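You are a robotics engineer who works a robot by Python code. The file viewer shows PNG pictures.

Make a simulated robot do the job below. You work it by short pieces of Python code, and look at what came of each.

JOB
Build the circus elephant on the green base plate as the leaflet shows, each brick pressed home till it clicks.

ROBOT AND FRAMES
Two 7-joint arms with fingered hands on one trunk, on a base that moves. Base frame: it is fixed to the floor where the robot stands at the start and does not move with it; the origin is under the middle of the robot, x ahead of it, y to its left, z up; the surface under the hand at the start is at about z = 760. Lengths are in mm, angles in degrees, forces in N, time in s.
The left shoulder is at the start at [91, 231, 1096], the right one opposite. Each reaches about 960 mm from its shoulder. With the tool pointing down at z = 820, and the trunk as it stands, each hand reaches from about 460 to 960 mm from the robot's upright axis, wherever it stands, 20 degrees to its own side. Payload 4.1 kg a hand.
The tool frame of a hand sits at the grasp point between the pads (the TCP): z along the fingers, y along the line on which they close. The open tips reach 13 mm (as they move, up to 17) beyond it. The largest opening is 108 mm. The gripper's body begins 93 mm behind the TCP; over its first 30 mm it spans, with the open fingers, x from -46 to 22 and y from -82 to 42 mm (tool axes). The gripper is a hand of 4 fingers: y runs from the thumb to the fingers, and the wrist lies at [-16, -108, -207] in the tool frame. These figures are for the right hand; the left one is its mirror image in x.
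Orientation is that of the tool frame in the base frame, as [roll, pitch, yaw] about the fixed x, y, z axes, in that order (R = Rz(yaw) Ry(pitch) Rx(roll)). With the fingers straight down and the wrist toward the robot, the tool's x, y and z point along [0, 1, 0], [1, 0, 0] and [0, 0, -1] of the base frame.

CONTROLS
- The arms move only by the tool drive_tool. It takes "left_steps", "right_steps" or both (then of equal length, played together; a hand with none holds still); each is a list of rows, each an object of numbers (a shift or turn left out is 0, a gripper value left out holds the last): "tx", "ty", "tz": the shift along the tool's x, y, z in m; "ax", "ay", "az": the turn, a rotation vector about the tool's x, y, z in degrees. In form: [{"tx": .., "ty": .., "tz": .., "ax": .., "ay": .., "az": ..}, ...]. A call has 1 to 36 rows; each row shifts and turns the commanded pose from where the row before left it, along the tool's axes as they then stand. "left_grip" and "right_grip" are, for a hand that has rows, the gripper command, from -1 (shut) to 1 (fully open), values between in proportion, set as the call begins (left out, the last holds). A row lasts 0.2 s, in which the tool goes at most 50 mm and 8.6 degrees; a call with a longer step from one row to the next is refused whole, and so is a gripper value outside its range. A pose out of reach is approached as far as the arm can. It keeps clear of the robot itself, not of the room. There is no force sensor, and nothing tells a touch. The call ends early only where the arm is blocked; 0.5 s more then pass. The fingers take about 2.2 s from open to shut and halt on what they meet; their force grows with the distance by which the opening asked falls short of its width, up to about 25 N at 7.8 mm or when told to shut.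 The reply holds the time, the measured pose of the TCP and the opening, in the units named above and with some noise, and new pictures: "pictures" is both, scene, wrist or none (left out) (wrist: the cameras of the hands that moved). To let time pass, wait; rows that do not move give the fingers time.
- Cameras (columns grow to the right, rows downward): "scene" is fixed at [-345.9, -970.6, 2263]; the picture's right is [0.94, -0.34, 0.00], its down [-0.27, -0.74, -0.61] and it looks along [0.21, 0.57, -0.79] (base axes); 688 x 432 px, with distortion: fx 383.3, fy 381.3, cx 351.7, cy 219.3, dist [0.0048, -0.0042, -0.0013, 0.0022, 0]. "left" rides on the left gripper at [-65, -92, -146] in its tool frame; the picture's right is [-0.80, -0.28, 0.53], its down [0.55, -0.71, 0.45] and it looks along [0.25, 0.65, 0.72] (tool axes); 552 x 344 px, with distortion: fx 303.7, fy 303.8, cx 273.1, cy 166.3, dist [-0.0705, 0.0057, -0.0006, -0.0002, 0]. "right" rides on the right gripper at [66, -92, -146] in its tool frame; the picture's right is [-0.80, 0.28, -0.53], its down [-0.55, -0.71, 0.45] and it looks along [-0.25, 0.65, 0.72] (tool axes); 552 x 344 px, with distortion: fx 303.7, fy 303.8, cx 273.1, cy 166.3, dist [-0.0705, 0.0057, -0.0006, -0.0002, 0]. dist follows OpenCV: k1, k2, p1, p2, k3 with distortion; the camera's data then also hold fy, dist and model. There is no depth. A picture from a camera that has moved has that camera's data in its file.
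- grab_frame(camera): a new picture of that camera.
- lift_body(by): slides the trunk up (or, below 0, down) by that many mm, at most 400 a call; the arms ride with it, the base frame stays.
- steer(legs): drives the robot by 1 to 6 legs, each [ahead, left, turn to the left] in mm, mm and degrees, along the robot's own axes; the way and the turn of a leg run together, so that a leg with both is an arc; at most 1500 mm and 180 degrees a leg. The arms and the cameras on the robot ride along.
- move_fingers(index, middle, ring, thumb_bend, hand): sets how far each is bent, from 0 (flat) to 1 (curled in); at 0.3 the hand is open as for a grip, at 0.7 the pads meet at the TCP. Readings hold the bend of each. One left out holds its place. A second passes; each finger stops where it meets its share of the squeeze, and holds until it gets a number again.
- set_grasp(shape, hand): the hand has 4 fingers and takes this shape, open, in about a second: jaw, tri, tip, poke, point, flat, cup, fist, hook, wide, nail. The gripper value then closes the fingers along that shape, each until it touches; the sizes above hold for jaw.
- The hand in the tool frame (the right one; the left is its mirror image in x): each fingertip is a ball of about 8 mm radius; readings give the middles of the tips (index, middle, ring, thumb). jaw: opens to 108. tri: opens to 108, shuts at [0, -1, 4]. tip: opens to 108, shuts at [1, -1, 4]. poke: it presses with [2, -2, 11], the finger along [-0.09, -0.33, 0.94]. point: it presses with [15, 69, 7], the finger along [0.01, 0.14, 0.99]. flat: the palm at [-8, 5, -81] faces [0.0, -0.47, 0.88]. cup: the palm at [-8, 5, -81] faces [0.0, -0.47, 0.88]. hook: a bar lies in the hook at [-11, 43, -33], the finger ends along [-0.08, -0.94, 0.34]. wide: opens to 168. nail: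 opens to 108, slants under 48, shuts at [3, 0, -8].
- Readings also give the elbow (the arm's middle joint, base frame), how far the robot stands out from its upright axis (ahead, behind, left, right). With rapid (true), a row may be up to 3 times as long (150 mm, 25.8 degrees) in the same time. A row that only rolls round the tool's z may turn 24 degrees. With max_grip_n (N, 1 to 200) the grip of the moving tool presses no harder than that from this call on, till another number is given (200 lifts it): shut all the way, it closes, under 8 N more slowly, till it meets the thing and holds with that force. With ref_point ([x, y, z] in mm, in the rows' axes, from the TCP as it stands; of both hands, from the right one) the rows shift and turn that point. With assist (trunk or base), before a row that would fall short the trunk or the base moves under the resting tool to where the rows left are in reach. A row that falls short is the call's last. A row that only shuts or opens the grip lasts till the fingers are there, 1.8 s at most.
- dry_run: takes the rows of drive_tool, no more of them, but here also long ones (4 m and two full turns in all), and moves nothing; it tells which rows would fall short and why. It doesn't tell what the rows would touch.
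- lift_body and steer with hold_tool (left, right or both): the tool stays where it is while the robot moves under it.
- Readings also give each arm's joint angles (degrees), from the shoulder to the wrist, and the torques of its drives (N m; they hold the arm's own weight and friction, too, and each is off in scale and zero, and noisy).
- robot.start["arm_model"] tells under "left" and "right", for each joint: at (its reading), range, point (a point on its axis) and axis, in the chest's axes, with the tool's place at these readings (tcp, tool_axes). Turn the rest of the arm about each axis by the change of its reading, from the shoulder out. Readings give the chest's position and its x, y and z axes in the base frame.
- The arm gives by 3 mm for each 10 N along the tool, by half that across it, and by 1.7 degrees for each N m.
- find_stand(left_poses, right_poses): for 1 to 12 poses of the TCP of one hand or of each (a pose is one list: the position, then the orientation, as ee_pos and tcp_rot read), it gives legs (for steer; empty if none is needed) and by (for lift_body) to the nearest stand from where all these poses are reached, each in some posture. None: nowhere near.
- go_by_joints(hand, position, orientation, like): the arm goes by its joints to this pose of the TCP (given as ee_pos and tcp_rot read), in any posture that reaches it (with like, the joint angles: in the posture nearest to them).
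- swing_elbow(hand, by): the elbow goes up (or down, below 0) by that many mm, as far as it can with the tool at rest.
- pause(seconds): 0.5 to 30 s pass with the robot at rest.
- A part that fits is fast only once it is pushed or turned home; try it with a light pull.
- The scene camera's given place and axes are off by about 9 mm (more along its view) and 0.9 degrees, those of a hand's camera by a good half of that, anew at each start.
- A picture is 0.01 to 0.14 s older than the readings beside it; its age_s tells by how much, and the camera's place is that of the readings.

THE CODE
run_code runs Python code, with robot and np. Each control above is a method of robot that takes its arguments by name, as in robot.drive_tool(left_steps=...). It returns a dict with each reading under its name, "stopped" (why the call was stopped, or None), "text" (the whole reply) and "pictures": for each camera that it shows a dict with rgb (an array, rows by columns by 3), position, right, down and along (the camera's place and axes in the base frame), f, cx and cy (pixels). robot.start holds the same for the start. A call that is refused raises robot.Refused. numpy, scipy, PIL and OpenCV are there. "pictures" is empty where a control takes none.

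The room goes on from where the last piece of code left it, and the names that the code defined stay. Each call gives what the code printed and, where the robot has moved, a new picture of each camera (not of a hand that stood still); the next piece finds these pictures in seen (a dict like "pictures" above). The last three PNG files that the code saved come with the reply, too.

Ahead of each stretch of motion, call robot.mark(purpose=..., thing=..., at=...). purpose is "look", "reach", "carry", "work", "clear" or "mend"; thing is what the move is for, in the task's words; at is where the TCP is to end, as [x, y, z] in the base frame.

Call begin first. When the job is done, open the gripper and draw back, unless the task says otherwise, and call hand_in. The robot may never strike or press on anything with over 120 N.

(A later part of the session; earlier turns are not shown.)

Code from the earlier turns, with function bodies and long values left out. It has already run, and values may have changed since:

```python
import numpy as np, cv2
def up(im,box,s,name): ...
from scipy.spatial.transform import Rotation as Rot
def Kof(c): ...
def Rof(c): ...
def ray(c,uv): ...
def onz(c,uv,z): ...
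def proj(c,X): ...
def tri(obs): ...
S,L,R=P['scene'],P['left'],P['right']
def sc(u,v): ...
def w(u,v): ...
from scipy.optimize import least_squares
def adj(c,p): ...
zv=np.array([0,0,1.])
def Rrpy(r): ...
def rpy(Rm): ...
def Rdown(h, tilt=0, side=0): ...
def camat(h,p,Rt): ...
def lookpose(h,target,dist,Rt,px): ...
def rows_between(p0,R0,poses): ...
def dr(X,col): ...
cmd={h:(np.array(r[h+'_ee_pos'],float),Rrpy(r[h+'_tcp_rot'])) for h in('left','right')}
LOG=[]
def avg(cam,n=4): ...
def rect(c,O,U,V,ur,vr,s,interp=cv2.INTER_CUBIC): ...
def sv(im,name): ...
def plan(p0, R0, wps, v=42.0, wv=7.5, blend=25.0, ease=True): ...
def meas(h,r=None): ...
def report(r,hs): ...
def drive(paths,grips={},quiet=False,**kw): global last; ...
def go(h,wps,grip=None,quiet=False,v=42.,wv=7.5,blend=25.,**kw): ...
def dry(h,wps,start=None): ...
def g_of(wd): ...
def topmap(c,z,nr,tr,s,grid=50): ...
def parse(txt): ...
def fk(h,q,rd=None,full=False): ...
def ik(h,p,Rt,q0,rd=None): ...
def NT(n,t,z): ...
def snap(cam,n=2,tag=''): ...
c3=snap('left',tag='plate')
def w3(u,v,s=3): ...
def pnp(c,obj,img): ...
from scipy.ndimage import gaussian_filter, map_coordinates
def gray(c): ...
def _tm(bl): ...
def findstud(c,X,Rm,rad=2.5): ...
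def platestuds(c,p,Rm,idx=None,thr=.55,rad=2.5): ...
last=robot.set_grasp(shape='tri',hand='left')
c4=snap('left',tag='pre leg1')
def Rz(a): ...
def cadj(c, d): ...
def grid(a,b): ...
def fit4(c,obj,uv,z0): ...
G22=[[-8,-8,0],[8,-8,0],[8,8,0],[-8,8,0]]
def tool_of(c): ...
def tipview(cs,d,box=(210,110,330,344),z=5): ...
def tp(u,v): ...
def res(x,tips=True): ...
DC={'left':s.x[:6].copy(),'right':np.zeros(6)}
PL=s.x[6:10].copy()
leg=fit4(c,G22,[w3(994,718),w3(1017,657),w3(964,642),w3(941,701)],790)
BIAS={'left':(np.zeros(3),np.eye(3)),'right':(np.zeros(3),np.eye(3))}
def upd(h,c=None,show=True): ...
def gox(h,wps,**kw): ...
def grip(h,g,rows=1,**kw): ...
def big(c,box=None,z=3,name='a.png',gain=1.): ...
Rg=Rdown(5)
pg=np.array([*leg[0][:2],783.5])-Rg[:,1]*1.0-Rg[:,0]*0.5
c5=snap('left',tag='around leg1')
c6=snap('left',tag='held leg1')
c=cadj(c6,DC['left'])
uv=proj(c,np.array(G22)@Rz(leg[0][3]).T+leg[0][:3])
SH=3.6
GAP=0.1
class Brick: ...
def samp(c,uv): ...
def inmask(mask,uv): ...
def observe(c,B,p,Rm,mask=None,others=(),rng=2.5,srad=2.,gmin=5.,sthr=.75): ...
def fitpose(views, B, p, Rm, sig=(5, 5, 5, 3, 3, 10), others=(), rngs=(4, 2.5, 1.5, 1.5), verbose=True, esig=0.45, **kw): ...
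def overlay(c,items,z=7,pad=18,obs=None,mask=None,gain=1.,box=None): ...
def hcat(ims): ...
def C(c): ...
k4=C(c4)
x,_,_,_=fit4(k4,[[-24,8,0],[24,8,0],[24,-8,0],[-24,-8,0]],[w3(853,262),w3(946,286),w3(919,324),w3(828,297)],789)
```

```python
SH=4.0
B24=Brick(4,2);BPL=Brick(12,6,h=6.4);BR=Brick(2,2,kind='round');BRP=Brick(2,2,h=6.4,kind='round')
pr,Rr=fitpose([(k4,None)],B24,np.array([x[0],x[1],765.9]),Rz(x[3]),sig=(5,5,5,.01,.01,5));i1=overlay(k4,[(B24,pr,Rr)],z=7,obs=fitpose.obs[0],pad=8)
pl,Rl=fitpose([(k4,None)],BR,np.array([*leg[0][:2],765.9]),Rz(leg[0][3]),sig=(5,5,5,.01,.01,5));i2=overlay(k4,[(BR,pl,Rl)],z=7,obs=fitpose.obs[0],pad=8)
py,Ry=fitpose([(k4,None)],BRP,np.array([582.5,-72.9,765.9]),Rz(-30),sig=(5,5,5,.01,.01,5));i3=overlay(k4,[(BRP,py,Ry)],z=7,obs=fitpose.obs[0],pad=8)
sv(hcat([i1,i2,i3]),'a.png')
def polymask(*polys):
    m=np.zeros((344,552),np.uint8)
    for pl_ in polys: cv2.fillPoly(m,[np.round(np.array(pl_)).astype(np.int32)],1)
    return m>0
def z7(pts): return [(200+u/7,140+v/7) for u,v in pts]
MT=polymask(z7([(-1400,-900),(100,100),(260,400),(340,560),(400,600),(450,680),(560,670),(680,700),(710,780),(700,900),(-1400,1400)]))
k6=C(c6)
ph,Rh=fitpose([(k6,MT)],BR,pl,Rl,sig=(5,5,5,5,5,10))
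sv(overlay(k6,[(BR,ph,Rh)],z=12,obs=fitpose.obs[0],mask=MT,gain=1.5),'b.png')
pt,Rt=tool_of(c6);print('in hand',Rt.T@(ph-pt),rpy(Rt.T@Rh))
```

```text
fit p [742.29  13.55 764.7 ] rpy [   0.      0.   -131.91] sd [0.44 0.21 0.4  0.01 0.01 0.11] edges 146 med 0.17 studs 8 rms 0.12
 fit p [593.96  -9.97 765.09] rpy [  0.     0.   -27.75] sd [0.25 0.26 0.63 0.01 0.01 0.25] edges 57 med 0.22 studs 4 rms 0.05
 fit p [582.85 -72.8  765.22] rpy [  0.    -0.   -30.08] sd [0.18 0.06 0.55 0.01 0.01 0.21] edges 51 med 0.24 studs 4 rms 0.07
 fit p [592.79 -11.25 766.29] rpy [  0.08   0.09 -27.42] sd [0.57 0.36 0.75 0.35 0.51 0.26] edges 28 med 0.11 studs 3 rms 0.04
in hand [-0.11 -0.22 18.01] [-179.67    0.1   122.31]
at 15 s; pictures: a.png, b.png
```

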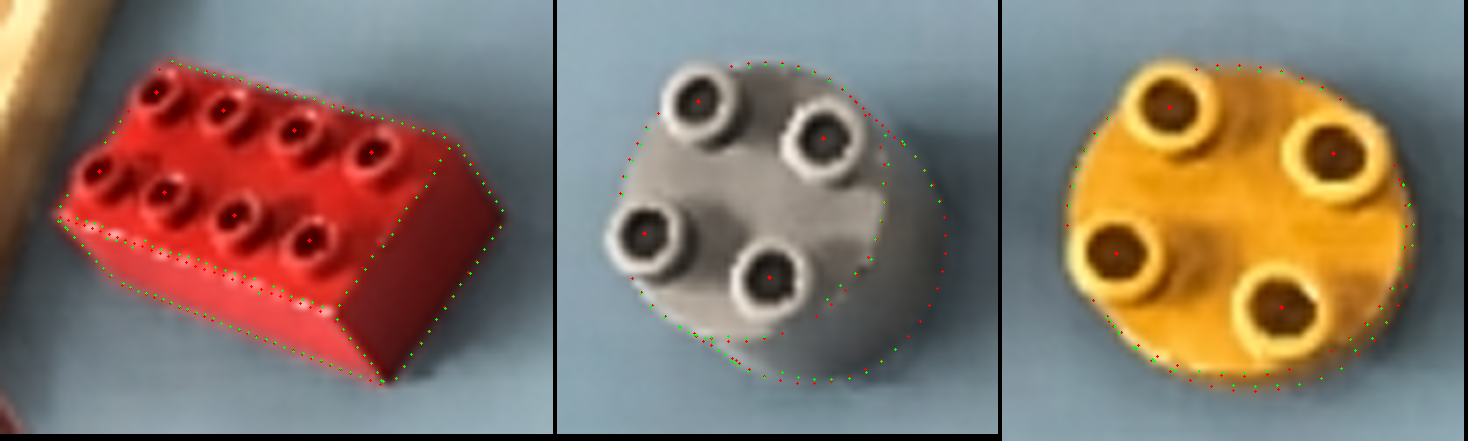

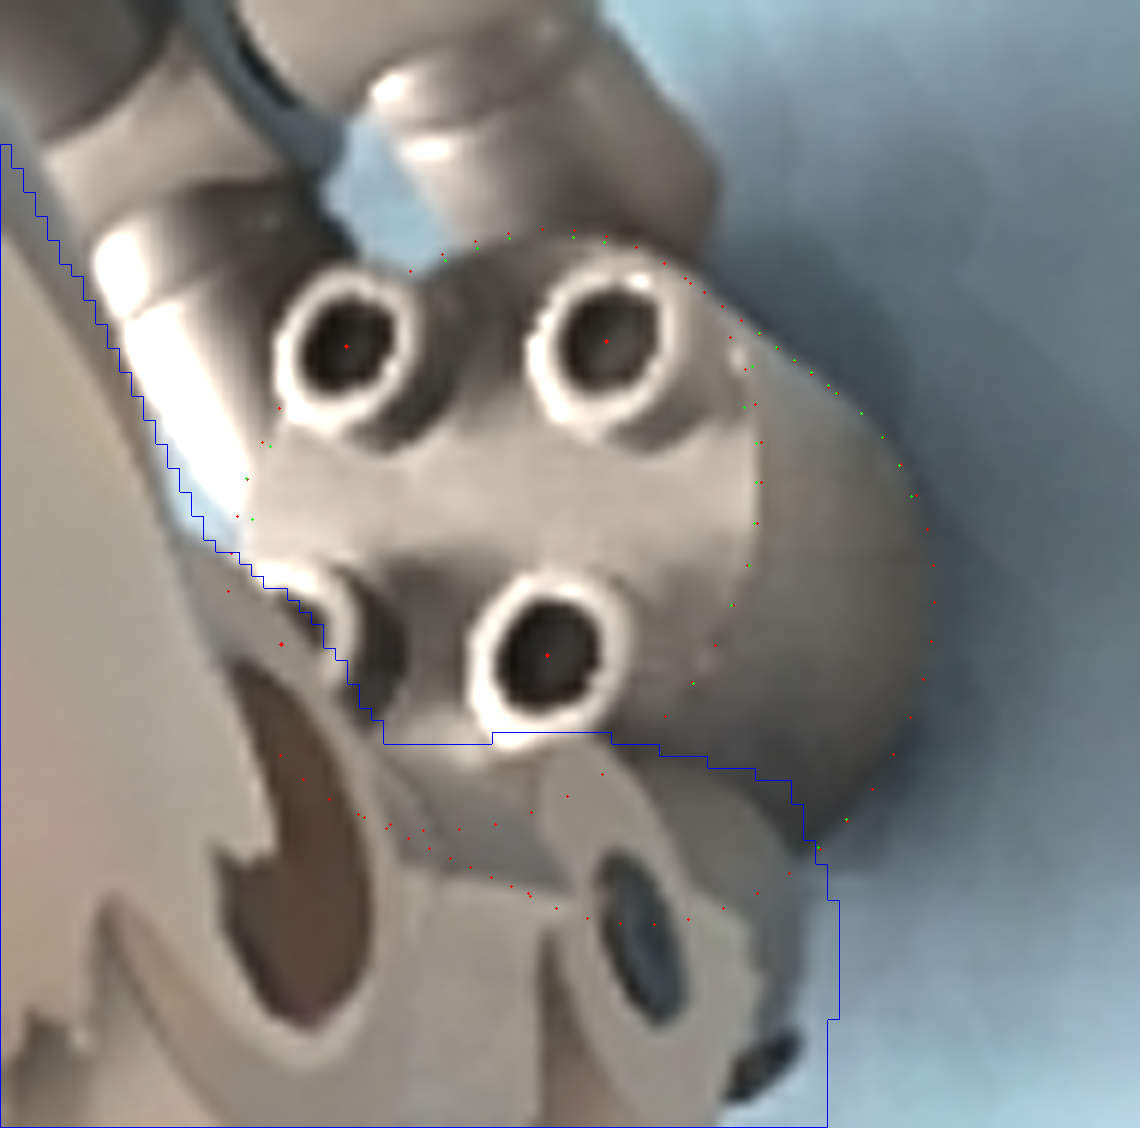

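```python
GAP=0.25;ZT=765.8
B24=Brick(4,2);BPL=Brick(12,6,h=6.4);BR=Brick(2,2,kind='round');BRP=Brick(2,2,h=6.4,kind='round')
ph,Rh=fitpose([(k6,MT)],BR,np.array([*ph[:2],ZT]),Rh,sig=(5,5,.3,2,2,10))
def inhand(c,p,Rm):
    pt,Rt=tool_of(c);return Rt.T@(p-pt),Rt.T@Rm
def toolfor(ih,p,Rm):
    Rt=Rm@ih[1].T;return p-Rt@ih[0],Rt
def held(c,ih):
    pt,Rt=tool_of(c);return pt+Rt@ih[0],Rt@ih[1]
IH=inhand(c6,ph,Rh);print(IH[0])
PLATE=(np.array([PL[0],PL[1],ZT]),Rz(PL[3]))
def seat(ic,jc,lev,yaw=0,pl=None):
    p,Rm=pl or PLATE;return p+Rm@np.array([(ic-6)*16,(jc-3)*16,6.4+19.2*lev]),Rm@Rz(yaw)
ps,Rs=seat(6,4,0)
pt,Rt=toolfor(IH,ps+zv*12,Rs);print(pt,rpy(Rt))
p0,R0=tool_of(c6)
robot.mark(purpose='carry',thing='grey round brick (leg 1)',at=toolfor(IH,ps,Rs)[0].tolist())
BIAS['left']=(np.array([-.5,2,0.]),BIAS['left'][1])
gox('left',[(p0+zv*40,R0),(pt+zv*22,Rt),(pt,Rt)],v=30,blend=15)
c7=snap('left',tag='hover leg1');upd('left',c7);print(last['left_fingertips'],last['left_joint torques'])
big(c7,(180,0,552,344),4)
```

```text
fit p [593.14 -11.23 765.92] rpy [ -0.05  -0.35 -27.53] sd [0.23 0.16 0.28 0.36 0.39 0.25] edges 25 med 0.13 studs 3 rms 0.06
[-0.12  0.14 18.37]
[ 727.44 -113.64  802.57] [-179.43   -0.12  118.13]
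left t=17.0 pos [ 728.4 -114.6  803.3] rot [-179.2, 0.0, 118.2] err [0.46 1.04 0.73] aerr [0.04, -0.0, 0.02] w 12.2 q [86.3, 48.2, -86.4, 94.7, -118.4, 91.0, -64.4] stopped None
 true left [ 727.75 -113.92  803.21] [-179.46   -0.07  118.38] bias [-0.19  1.72  0.63] [ 0.23 -0.2   0.2 ]
[[-8.6, 14.9, 4.8], [9.7, 11.3, 4.2], [27.9, -4.0, -70.6], [0.7, -19.1, 2.7]] [15.65, 4.63, 9.62, -1.46, -0.01, -0.02, -0.3]
at 17 s; pictures: scene, left, a.png
```

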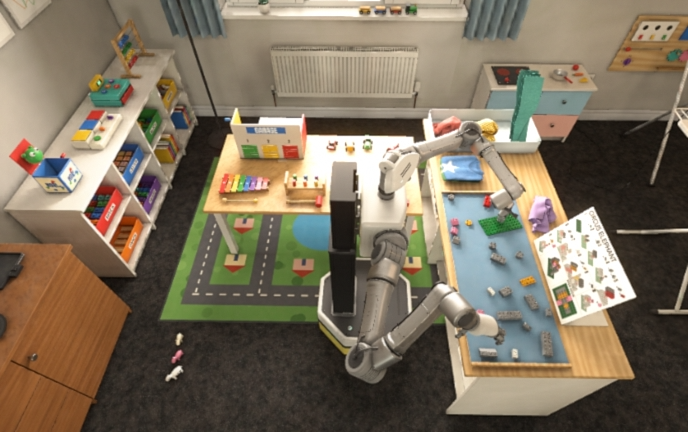

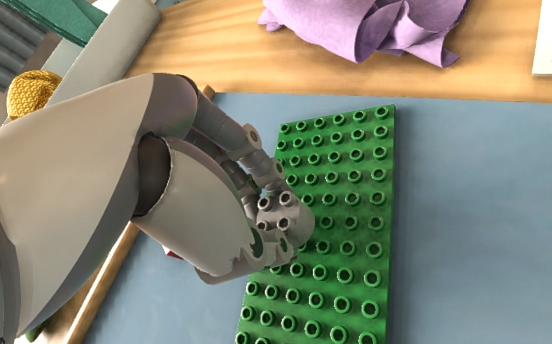

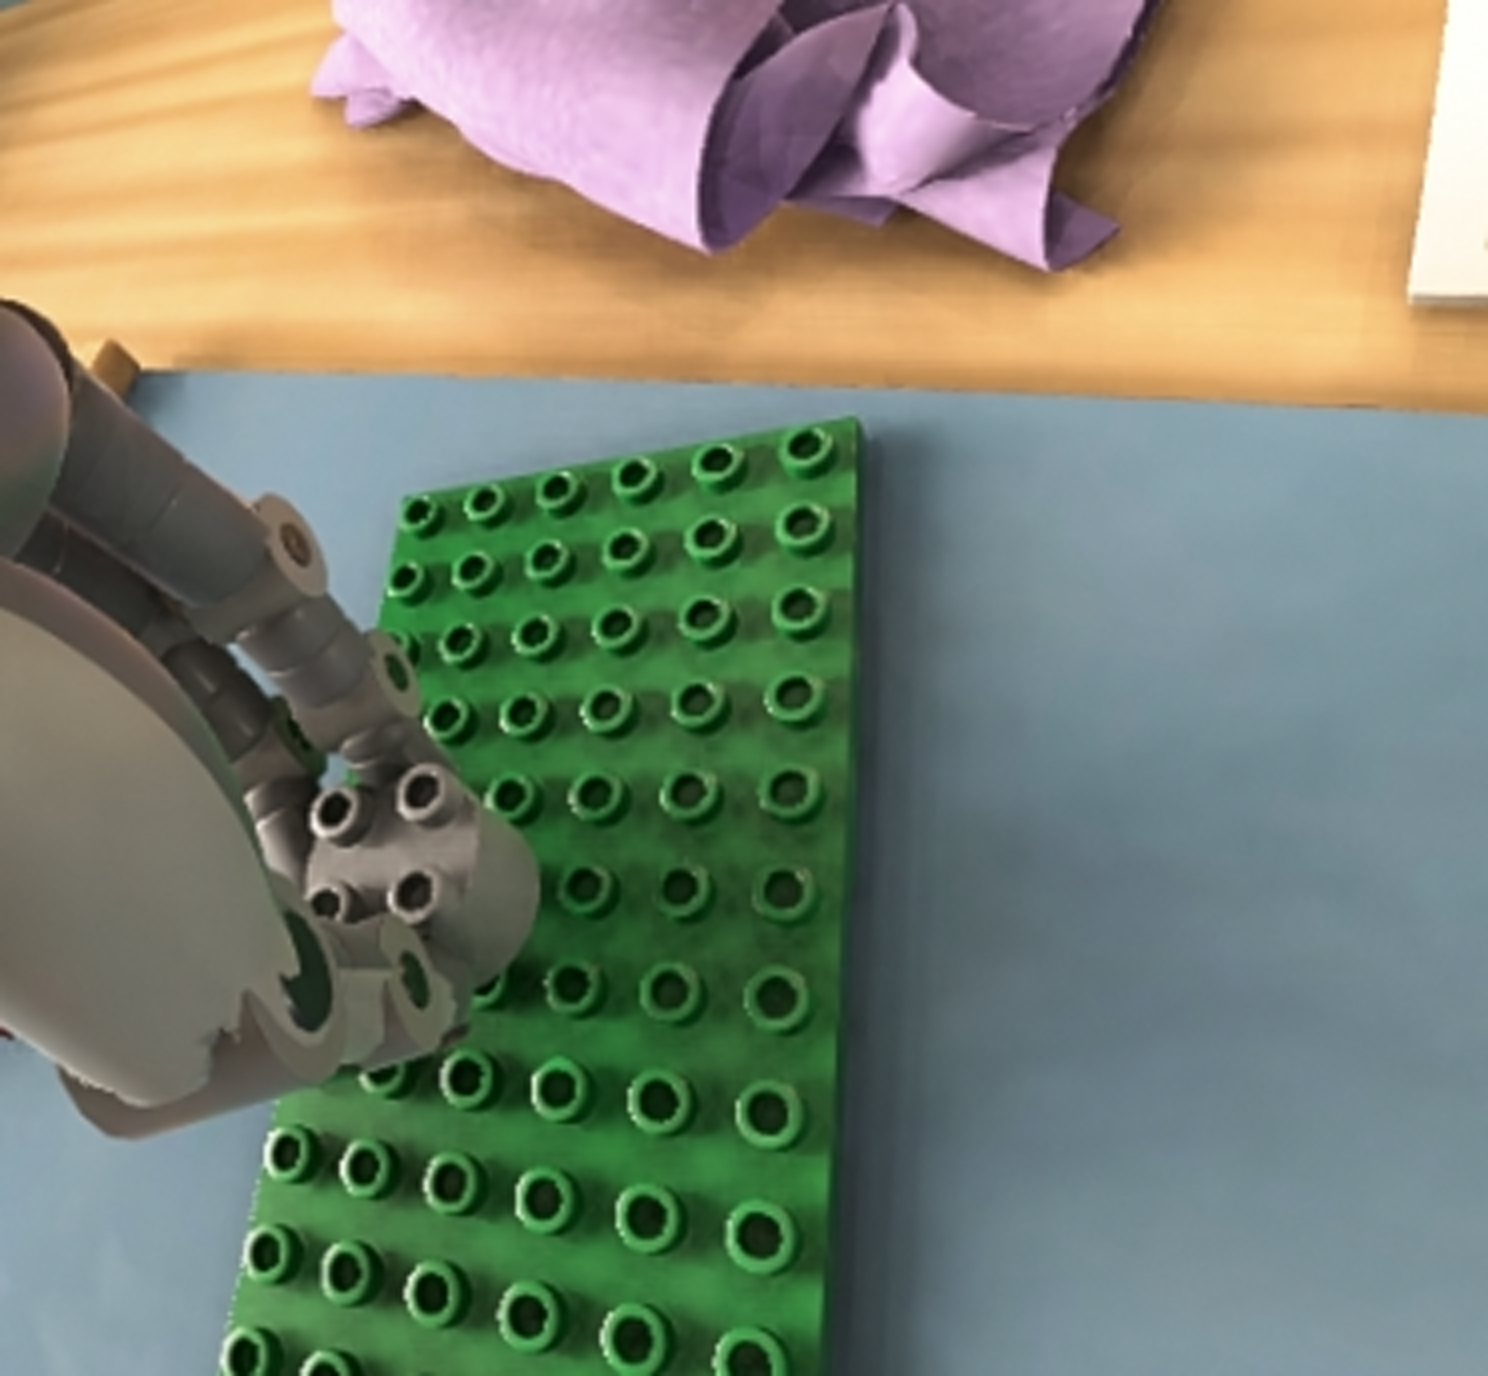

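```python
k7=C(c7)
def z4(pts,x0=180,y0=0): return [(x0+u/4,y0+v/4) for u,v in pts]
M7=polymask(z4([(-720,400),(0,580),(170,680),(250,830),(290,895),(330,925),(400,915),(440,950),(470,990),(475,1050),(100,1150),(-720,1376)]))
M7b=polymask(z4([(-720,200),(40,290),(320,500),(430,660),(480,790),(550,840),(550,960),(480,1060),(100,1150),(-720,1376)]))
def fitplate(views,p0=None,**kw):
    p0=p0 or PLATE
    return fitpose(views,BPL,*p0,sig=(3,3,3,.3,.3,2),rngs=(2.5,1.5),esig=2.,**kw)
pl7=fitplate([(k7,M7b)])
p_,R_=held(c7,IH)
xx=fit4(k7,[[-8,8,0],[8,8,0],[8,-8,0],[-8,-8,0]],z4([(329,903),(335,811),(421,791),(412,892)]),p_[2]+23.2);print(xx)
ph,Rh=fitpose([(k7,M7)],BR,np.array([*xx[0][:2],xx[0][2]-23.2]),Rz(xx[0][3]),sig=(5,5,5,10,10,10),rngs=(4,4,2.5,1.5,1.5))
ih=inhand(c7,ph,Rh);print(ih[0],rpy(ih[1]),IH[0],rpy(IH[1]))
im=overlay(k7,[(BR,ph,Rh),(BR,p_,R_)],z=12,obs=fitpose.obs[0],mask=M7,gain=1.3)
sv(hcat([im,tipview([c7],DC['left'],(230,160,330,280),10)]),'a.png')
```

```text
fit p [ 725.97 -128.28  766.01] rpy [ 0.03 -0.13 -4.23] sd [0.02 0.03 0.05 0.05 0.04 0.02] edges 167 med 0.15 studs 46 rms 0.06
(array([ 731.22, -114.77,  805.25,    4.43]), np.float64(0.2745745176591981), [0.73, 0.93, 0.95, 0.95], array([[260.69, 226.  ],
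       [263.11, 201.88],
       [284.9 , 197.21],
       [283.03, 222.44]]))
 fit p [ 728.56 -118.44  785.79] rpy [-2.58  3.13  4.78] sd [0.22 0.28 0.47 0.28 0.36 0.24] edges 37 med 0.16 studs 3 rms 0.06
[-4.38 -1.28 17.43] [177.57  -2.61 113.58] [-0.12  0.14 18.37] [-179.79    0.54  122.42]
at 17 s; pictures: none, as the robot has not moved
```

View /workdir/runs/start0/a.png

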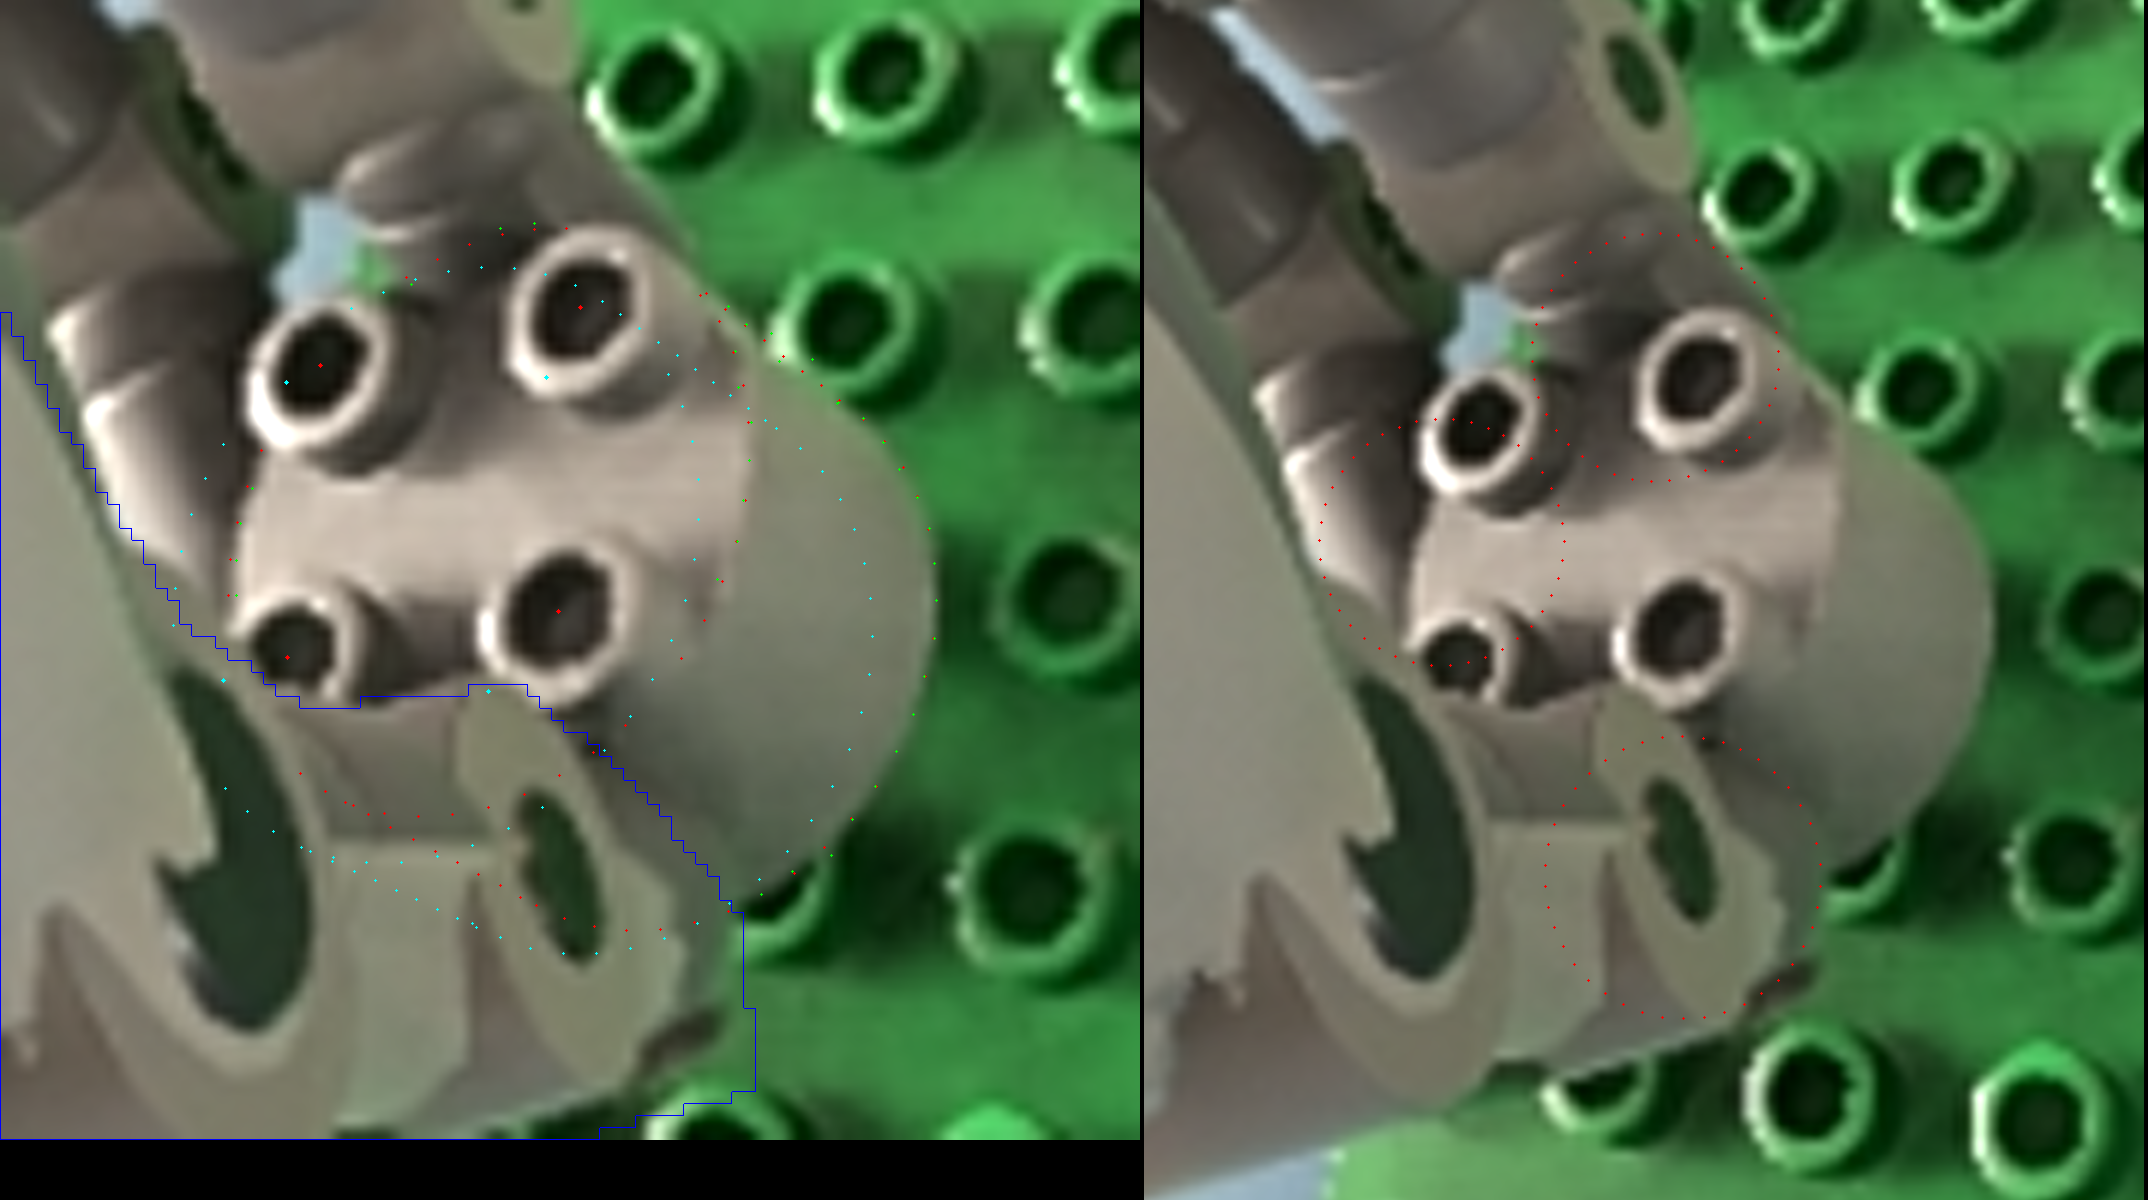

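```python
IH=ih;PLATE=pl7
ps,Rs=seat(6,4,0)
pt,Rt=toolfor(IH,ps+zv*7.5,Rs);print(pt,rpy(Rt))
gox('left',[(pt,Rt)],v=10,wv=4)
c8=snap('left',tag='hover leg1 b');upd('left',c8);print(last['left_fingertips'],last['left_joint torques'])
k8=C(c8);pl8=fitplate([(k8,M7b)])
def rel(p,Rm,ps,Rs):
    d=Rs.T@(p-ps);a=np.degrees(Rot.from_matrix(Rs.T@Rm).as_rotvec());print('  off seat',d,'turn',a);return d,a
ph,Rh=fitpose([(k8,M7)],BR,*held(c8,IH),sig=(5,5,5,10,10,10),rngs=(4,4,2.5,1.5,1.5))
ih=inhand(c8,ph,Rh);print(ih[0],rpy(ih[1]));rel(ph,Rh,*seat(6,4,0,pl=pl8))
print((np.array(last['left_fingertips'])-ih[0])@ih[1])
sv(overlay(k8,[(BR,ph,Rh),(BR,*seat(6,4,0,pl=pl8))],z=10,obs=fitpose.obs[0],mask=M7,gain=1.3),'a.png')
```

```text
[ 725.99 -108.46  797.47] [176.5   -1.16 109.34]
left t=18.3 pos [ 725.2 -107.9  796.8] rot [176.6, -1.0, 109.3] err [-0.98  2.28 -0.04] aerr [0.04, -0.16, 0.16] w 12.5 q [86.9, 49.4, -88.9, 99.9, -124.0, 88.4, -67.4] stopped None
 true left [ 725.48 -107.87  796.41] [176.45  -1.07 109.45] bias [-0.7   2.3  -0.43] [ 0.16 -0.28  0.31]
[[-9.5, 13.6, 4.8], [10.9, 10.0, 4.3], [27.9, -4.0, -70.6], [1.6, -20.4, 3.4]] [15.71, 2.83, 10.03, -0.97, 0.05, 0.27, -0.27]
 fit p [ 726.4  -128.65  765.5 ] rpy [ 0.12 -0.01 -4.24] sd [0.03 0.03 0.05 0.05 0.03 0.02] edges 138 med 0.18 studs 46 rms 0.08
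 fit p [ 726.42 -111.64  779.  ] rpy [ 0.19 -0.98 -3.22] sd [0.31 0.28 0.45 0.26 0.36 0.24] edges 40 med 0.11 studs 3 rms 0.06
[-4.19 -1.45 17.27] [177.83  -1.89 112.65]
  off seat [-1.24  0.99  7.07] turn [ 0.08 -0.96  1.03]
[[ 15.52   0.4   13.01]
 [  4.32  17.82  13.8 ]
 [-17.61  25.3   88.35]
 [-20.17  -2.45  13.13]]
at 18 s; pictures: scene, left, a.png
```

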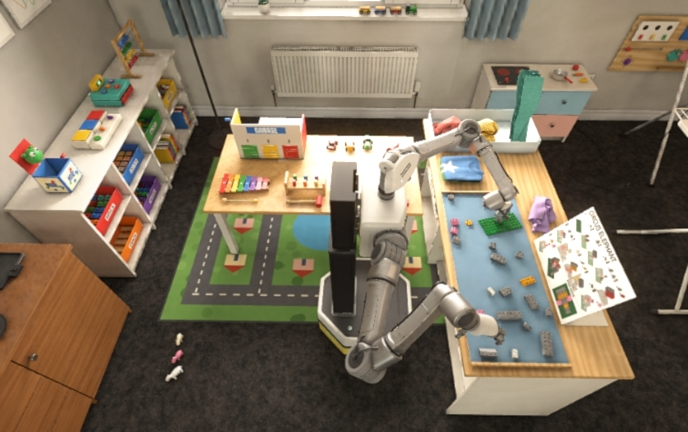

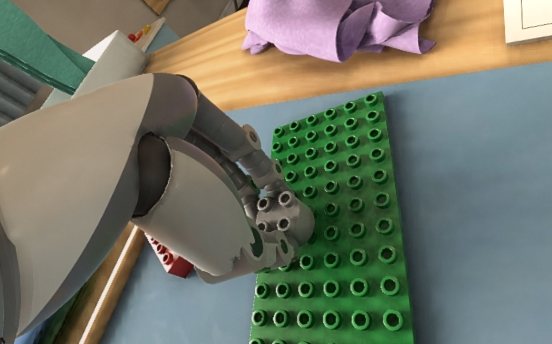

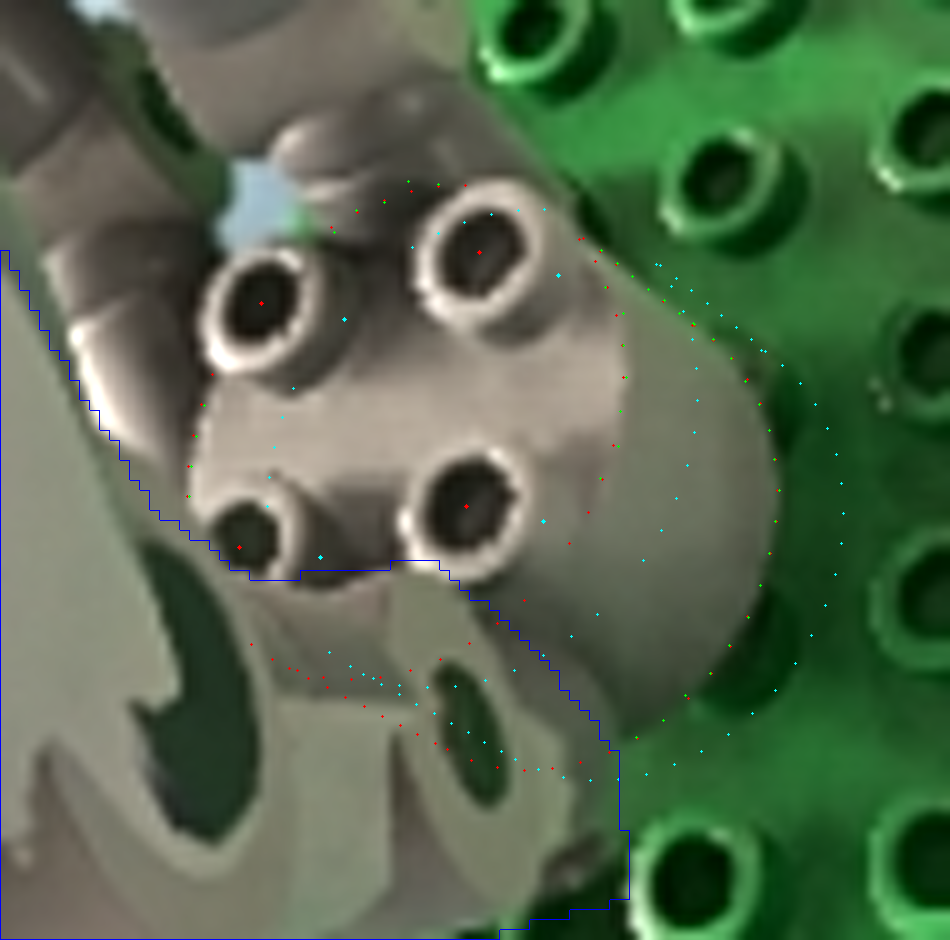

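```python
IH=ih;PLATE=pl8
ps,Rs=seat(6,4,0)
def check(h,B,tgt,mB,mP,tag='',sig=(3,3,3,5,5,8),others=(),z=9,show=True):
    global IH,ck
    c=snap(h,tag=tag);upd(h,c);k=C(c);ck=k
    pl=fitplate([(k,mP)],others=others)
    ph,Rh=fitpose([(k,mB)],B,*held(c,IH),sig=sig,rngs=(4,4,2.5,1.5,1.5),others=others)
    ih=inhand(c,ph,Rh);print('  in hand',ih[0],rpy(ih[1]),'w',last[h+'_width'],'tq',last[h+'_joint torques']);d=rel(ph,Rh,*seat(*tgt,pl=pl))
    if show: sv(overlay(k,[(B,ph,Rh),(B,*seat(*tgt,pl=pl))],z=z,obs=fitpose.obs[0],mask=mB,gain=1.3),'a.png')
    return ih,pl,d
robot.mark(purpose='work',thing='press grey round brick (leg 1) home',at=toolfor(IH,ps,Rs)[0].tolist())
b,Bb=BIAS['left']
def at(hz): 
    p,Rm=toolfor(IH,ps+zv*hz,Rs);return p-BIAS[H][0],BIAS[H][1].T@Rm
H='left'
drive({H:[at(6),at(5),at(3),at(1),at(0)]})
ih,pl,d=check(H,BR,(6,4,0),M7,M7b)
```

```text
left t=19.8 pos [ 728.5 -109.3  790.3] rot [177.8, -1.5, 107.9] err [0.79 1.93 0.52] aerr [0.14, 0.17, -0.18] w 3.8 q [86.3, 49.4, -88.9, 98.8, -123.7, 86.7, -69.6] stopped None
 true left [ 727.92 -109.35  789.82] [177.62  -1.6  107.93] bias [0.21 1.88 0.04] [ 0.29  0.03 -0.16]
 fit p [ 726.48 -127.57  765.72] rpy [ 0.11 -0.01 -4.59] sd [2.2  0.56 2.09 0.3  0.3  0.46] edges 40 med 0.36 studs 0 rms 0.00
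 fit p [ 728.89 -113.91  774.33] rpy [-2.25  0.55 -4.83] sd [0.77 0.73 1.21 1.31 3.69 7.88] edges 20 med 0.21 studs 0 rms 0.00
  in hand [-5.07 -1.11 15.32] [175.35  -2.13 112.77] w 3.8 tq [15.87, 4.1, 10.11, -0.71, -0.08, 0.07, -0.24]
  off seat [ 1.31 -2.17  2.18] turn [-2.36  0.57 -0.22]
at 20 s; pictures: scene, left, a.png
```

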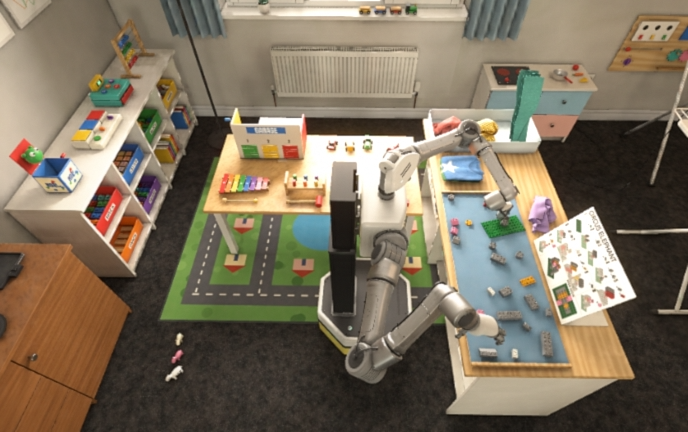

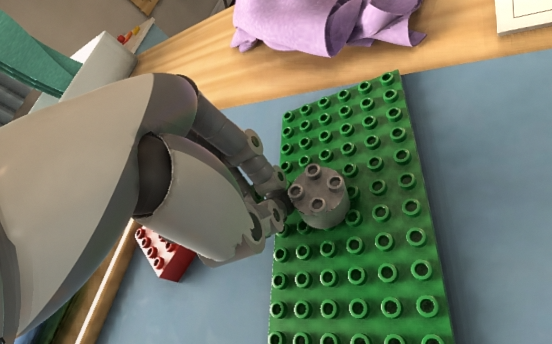

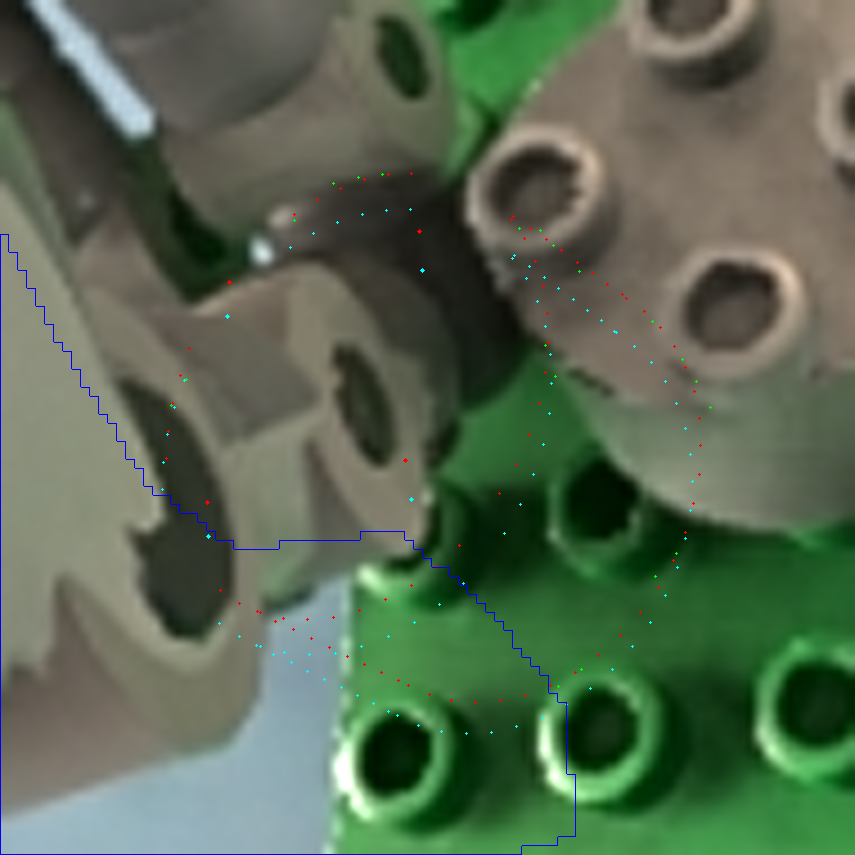

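```python
c9=LOG[-1];k9=C(c9)
print(last['text'])
big(c9,(230,50,480,344),5,'b.png')
```

```text
t: 19.8
left_ee_pos: [728.5, -109.3, 790.3]
left_tcp_rot: [177.8, -1.5, 107.9]
left_width: 3.8
left_shape: tri
left_bend: [0.71, 0.73, 1.0, 0.73]
left_fingertips: [[-8.8, 6.7, 3.9], [10.4, -0.6, 0.0], [27.6, -5.9, -69.0], [-3.1, 0.7, -1.9]]
left_joint angles: [86.3, 49.4, -88.9, 98.8, -123.7, 86.7, -69.6]
left_joint torques: [15.87, 4.1, 10.11, -0.71, -0.08, 0.07, -0.24]
left_elbow: [613.2, 186.2, 1119.6]
right_ee_pos: [202.1, -659.7, 1054.8]
right_tcp_rot: [179.9, -0.2, 69.3]
right_width: 107.7
right_shape: jaw
right_bend: [0.3, 0.3, 0.3, 0.3]
right_fingertips: [[9.3, 61.5, 4.0], [-9.8, 62.1, 4.1], [-27.9, 61.6, -0.7], [-7.3, -60.4, 2.1]]
right_joint angles: [-32.5, 78.8, 75.4, 136.5, 98.0, -93.7, 30.4]
right_joint torques: [1.9, 15.83, 7.49, -2.17, -1.07, 0.67, 0.05]
right_elbow: [-170.2, -613.9, 1047.6]
left joints allow a turn about the tool's z of: [70.0, -270.0]
trunk travel left (down, up): [-575.0, 365.0]
robot x, y, heading: [68.4, -48.4, -20.8]
stands out: [686.0, 289.0, 474.0, 699.0]
chest position: [66.2, -58.9, 1070.0]
chest axes: [[0.9357, -0.3527, -0.0028], [0.3527, 0.9357, 0.0114], [-0.0014, -0.0117, 0.9999]]
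at 20 s; pictures: b.png
```

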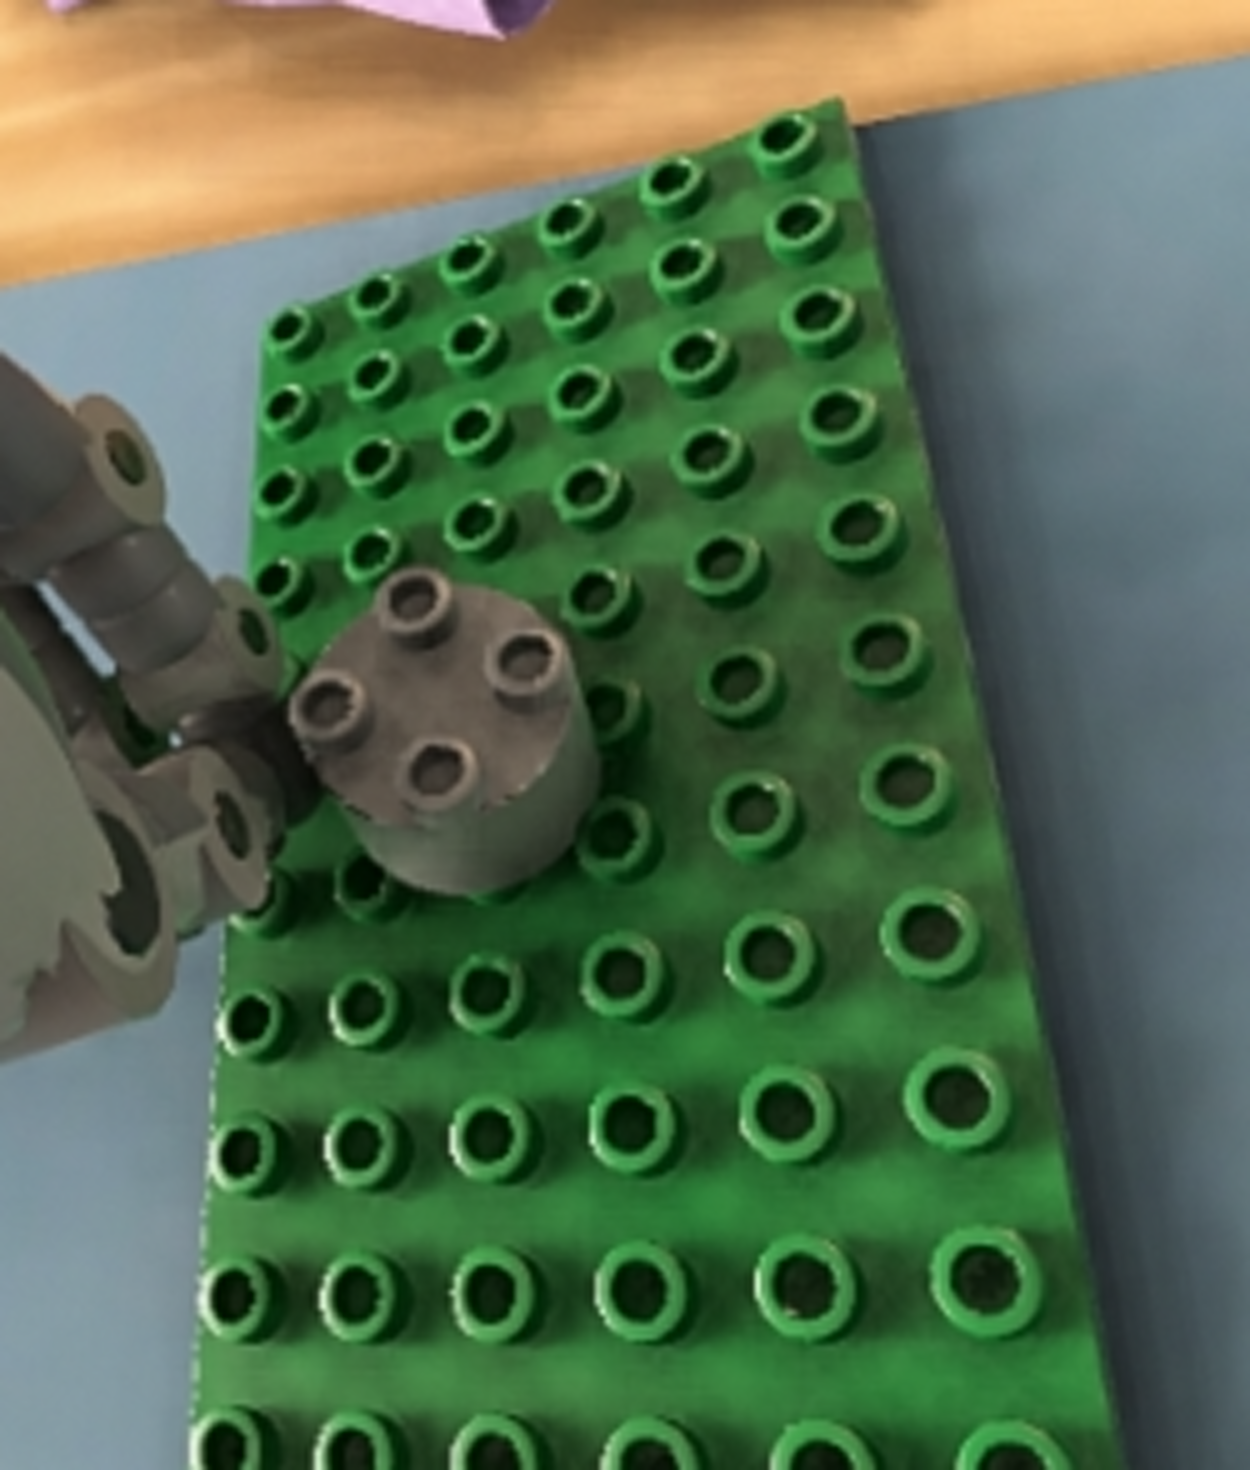

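```python
def zz(pts,x0,y0,s): return [(x0+(u+.5)/s-.5,y0+(v+.5)/s-.5) for u,v in pts]
M9=polymask(zz([(-1200,0),(0,330),(170,410),(300,620),(290,720),(330,800),(290,900),(170,1020),(-1200,1470)],230,50,5))
M9b=M9|polymask(zz([(280,620),(420,550),(570,600),(620,780),(500,910),(340,880)],230,50,5))
pp,RR=pnp(k9,[[88,40,0],[88,-40,0],[-56,-40,0],[-56,40,0]],zz([(289,326),(786,138),(988,1277),(235,1295)],230,50,5));print(pp,rpy(RR))
pl9=fitpose([(k9,M9b)],BPL,pp-RR[:,2]*10.4,RR,sig=(5,5,5,3,3,3),rngs=(2.5,1.5),esig=2.)
uv=zz([(328,706),(414,598),(526,657),(437,770)],230,50,5)
xx=fit4(k9,[[-8,8,0],[8,8,0],[8,-8,0],[-8,-8,0]],uv,797);print(xx)
ph,Rh=fitpose([(k9,M9)],BR,np.array([*xx[0][:2],xx[0][2]-23.2]),Rz(xx[0][3]),sig=(15,15,15,20,20,10),rngs=(8,6,4,4,2.5,1.5,1.5))
rel(ph,Rh,*seat(6,4,0,pl=pl9));print(inhand(c9,ph,Rh)[0])
sv(overlay(k9,[(BR,ph,Rh),(BPL,*pl9)],z=9,obs=fitpose.obs[0],mask=M9,gain=1.3,pad=30),'a.png')
```

```text
[ 730.88 -147.32  775.89] [ 0.6   0.13 -5.01]
 fit p [ 730.8  -146.93  765.83] rpy [ 0.13  0.01 -4.94] sd [0.03 0.02 0.05 0.04 0.03 0.01] edges 190 med 0.25 studs 49 rms 0.09
(array([ 733.23, -144.71,  801.8 ,  -45.97]), np.float64(1.1237885576380484), [0.86, 0.87, 0.86, 0.88], array([[294.41, 190.32],
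       [311.84, 169.2 ],
       [334.2 , 181.02],
       [316.44, 203.52]]))
 fit p [ 734.66 -137.89  776.02] rpy [  9.    10.24 -41.52] sd [0.18 0.14 0.29 0.23 0.27 0.2 ] edges 55 med 0.20 studs 4 rms 0.08
  off seat [ 3.07 -6.64  3.77] turn [ 11.82   6.96 -37.21]
[-29.61  -2.91  12.88]
at 20 s; pictures: a.png
```

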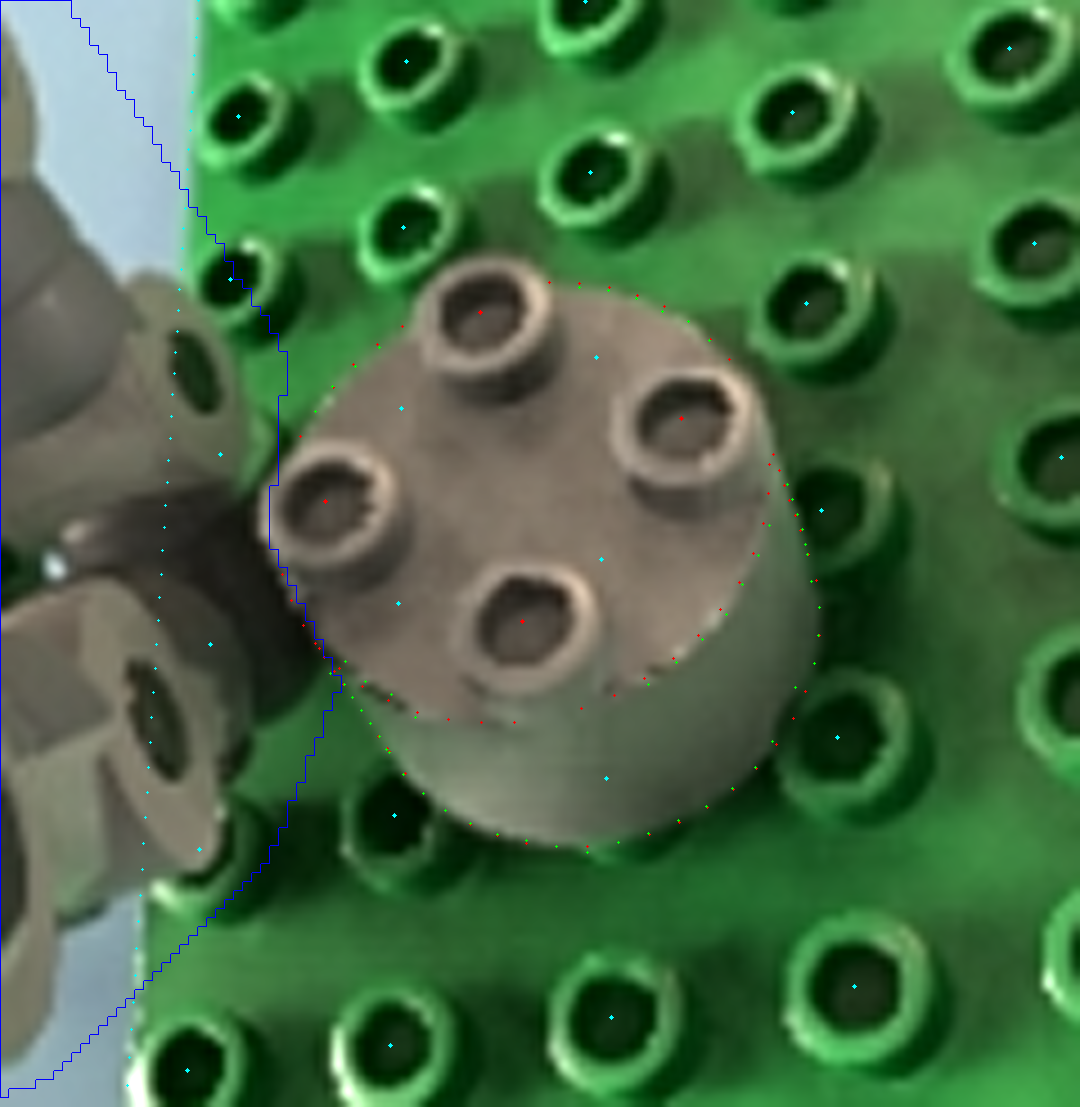

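```python
PLATE=pl9;LEG=(ph,Rh)
FLIP=Rdown(0)   # tool axes against a frame whose x is the pinch heading
def graspR(Rb,ang=0): return Rb@Rz(ang)@FLIP
Rg=graspR(Rh);pg=ph+Rh[:,2]*18.3;print(pg,rpy(Rg))
robot.mark(purpose='mend',thing='grey round brick (leg 1)',at=pg.tolist())
p0,R0=cmd['left']
b,Bb=BIAS['left']
wp=[(p0+zv*30+R0[:,0]*4,R0),(pg+Rh[:,2]*42-b,Bb.T@Rg)]
dry('left',wp)
go('left',wp,v=25,blend=12)
last=robot.set_grasp(shape='tip',hand='left');print(last['left_fingertips'],last['left_width'])
c10=snap('left',tag='pre regrasp');upd('left',c10);k10=C(c10)
MOPEN=polymask([(0,100),(150,68),(200,75),(245,105),(280,135),(280,160),(252,178),(255,230),(275,265),(305,290),(318,320),(318,344),(0,344)])
pl=fitplate([(k10,MOPEN)],others=[(BR,ph,Rh)])
ph,Rh=fitpose([(k10,MOPEN)],BR,ph,Rh,sig=(8,8,8,15,15,10),rngs=(6,4,4,2.5,1.5,1.5))
sv(overlay(k10,[(BR,ph,Rh),(BPL,*pl)],z=6,obs=fitpose.obs[0],mask=MOPEN,gain=1.3,pad=70),'a.png')
```

```text
[ 735.16 -142.17  793.8 ] [-169.63   -8.86   46.86]
4 every row is in reach
left t=22.7 pos [ 736.2 -152.9  834.6] rot [-169.7, -8.7, 47.3] err [0.08 0.95 0.02] aerr [0.13, 0.09, 0.26] w 0.0 q [88.0, 53.9, -86.3, 89.9, -104.1, 60.4, -143.5] stopped None
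[[-0.3, 58.1, 4.2], [9.7, -4.8, -50.5], [26.8, -7.5, -61.7], [6.2, -54.4, 2.6]] 102.3
 true left [ 738.2  -152.13  835.02] [-169.82   -8.79   47.3 ] bias [2.08 1.72 0.43] [ 0.12 -0.06  0.25]
 fit p [ 733.12 -148.06  766.51] rpy [-0.09 -0.04 -4.94] sd [0.03 0.02 0.06 0.08 0.05 0.02] edges 187 med 0.26 studs 50 rms 0.09
 fit p [ 737.07 -139.09  776.73] rpy [  8.79   9.92 -41.89] sd [0.26 0.09 0.48 0.25 0.34 0.25] edges 63 med 0.20 studs 4 rms 0.09
at 24 s; pictures: scene, left, a.png
```

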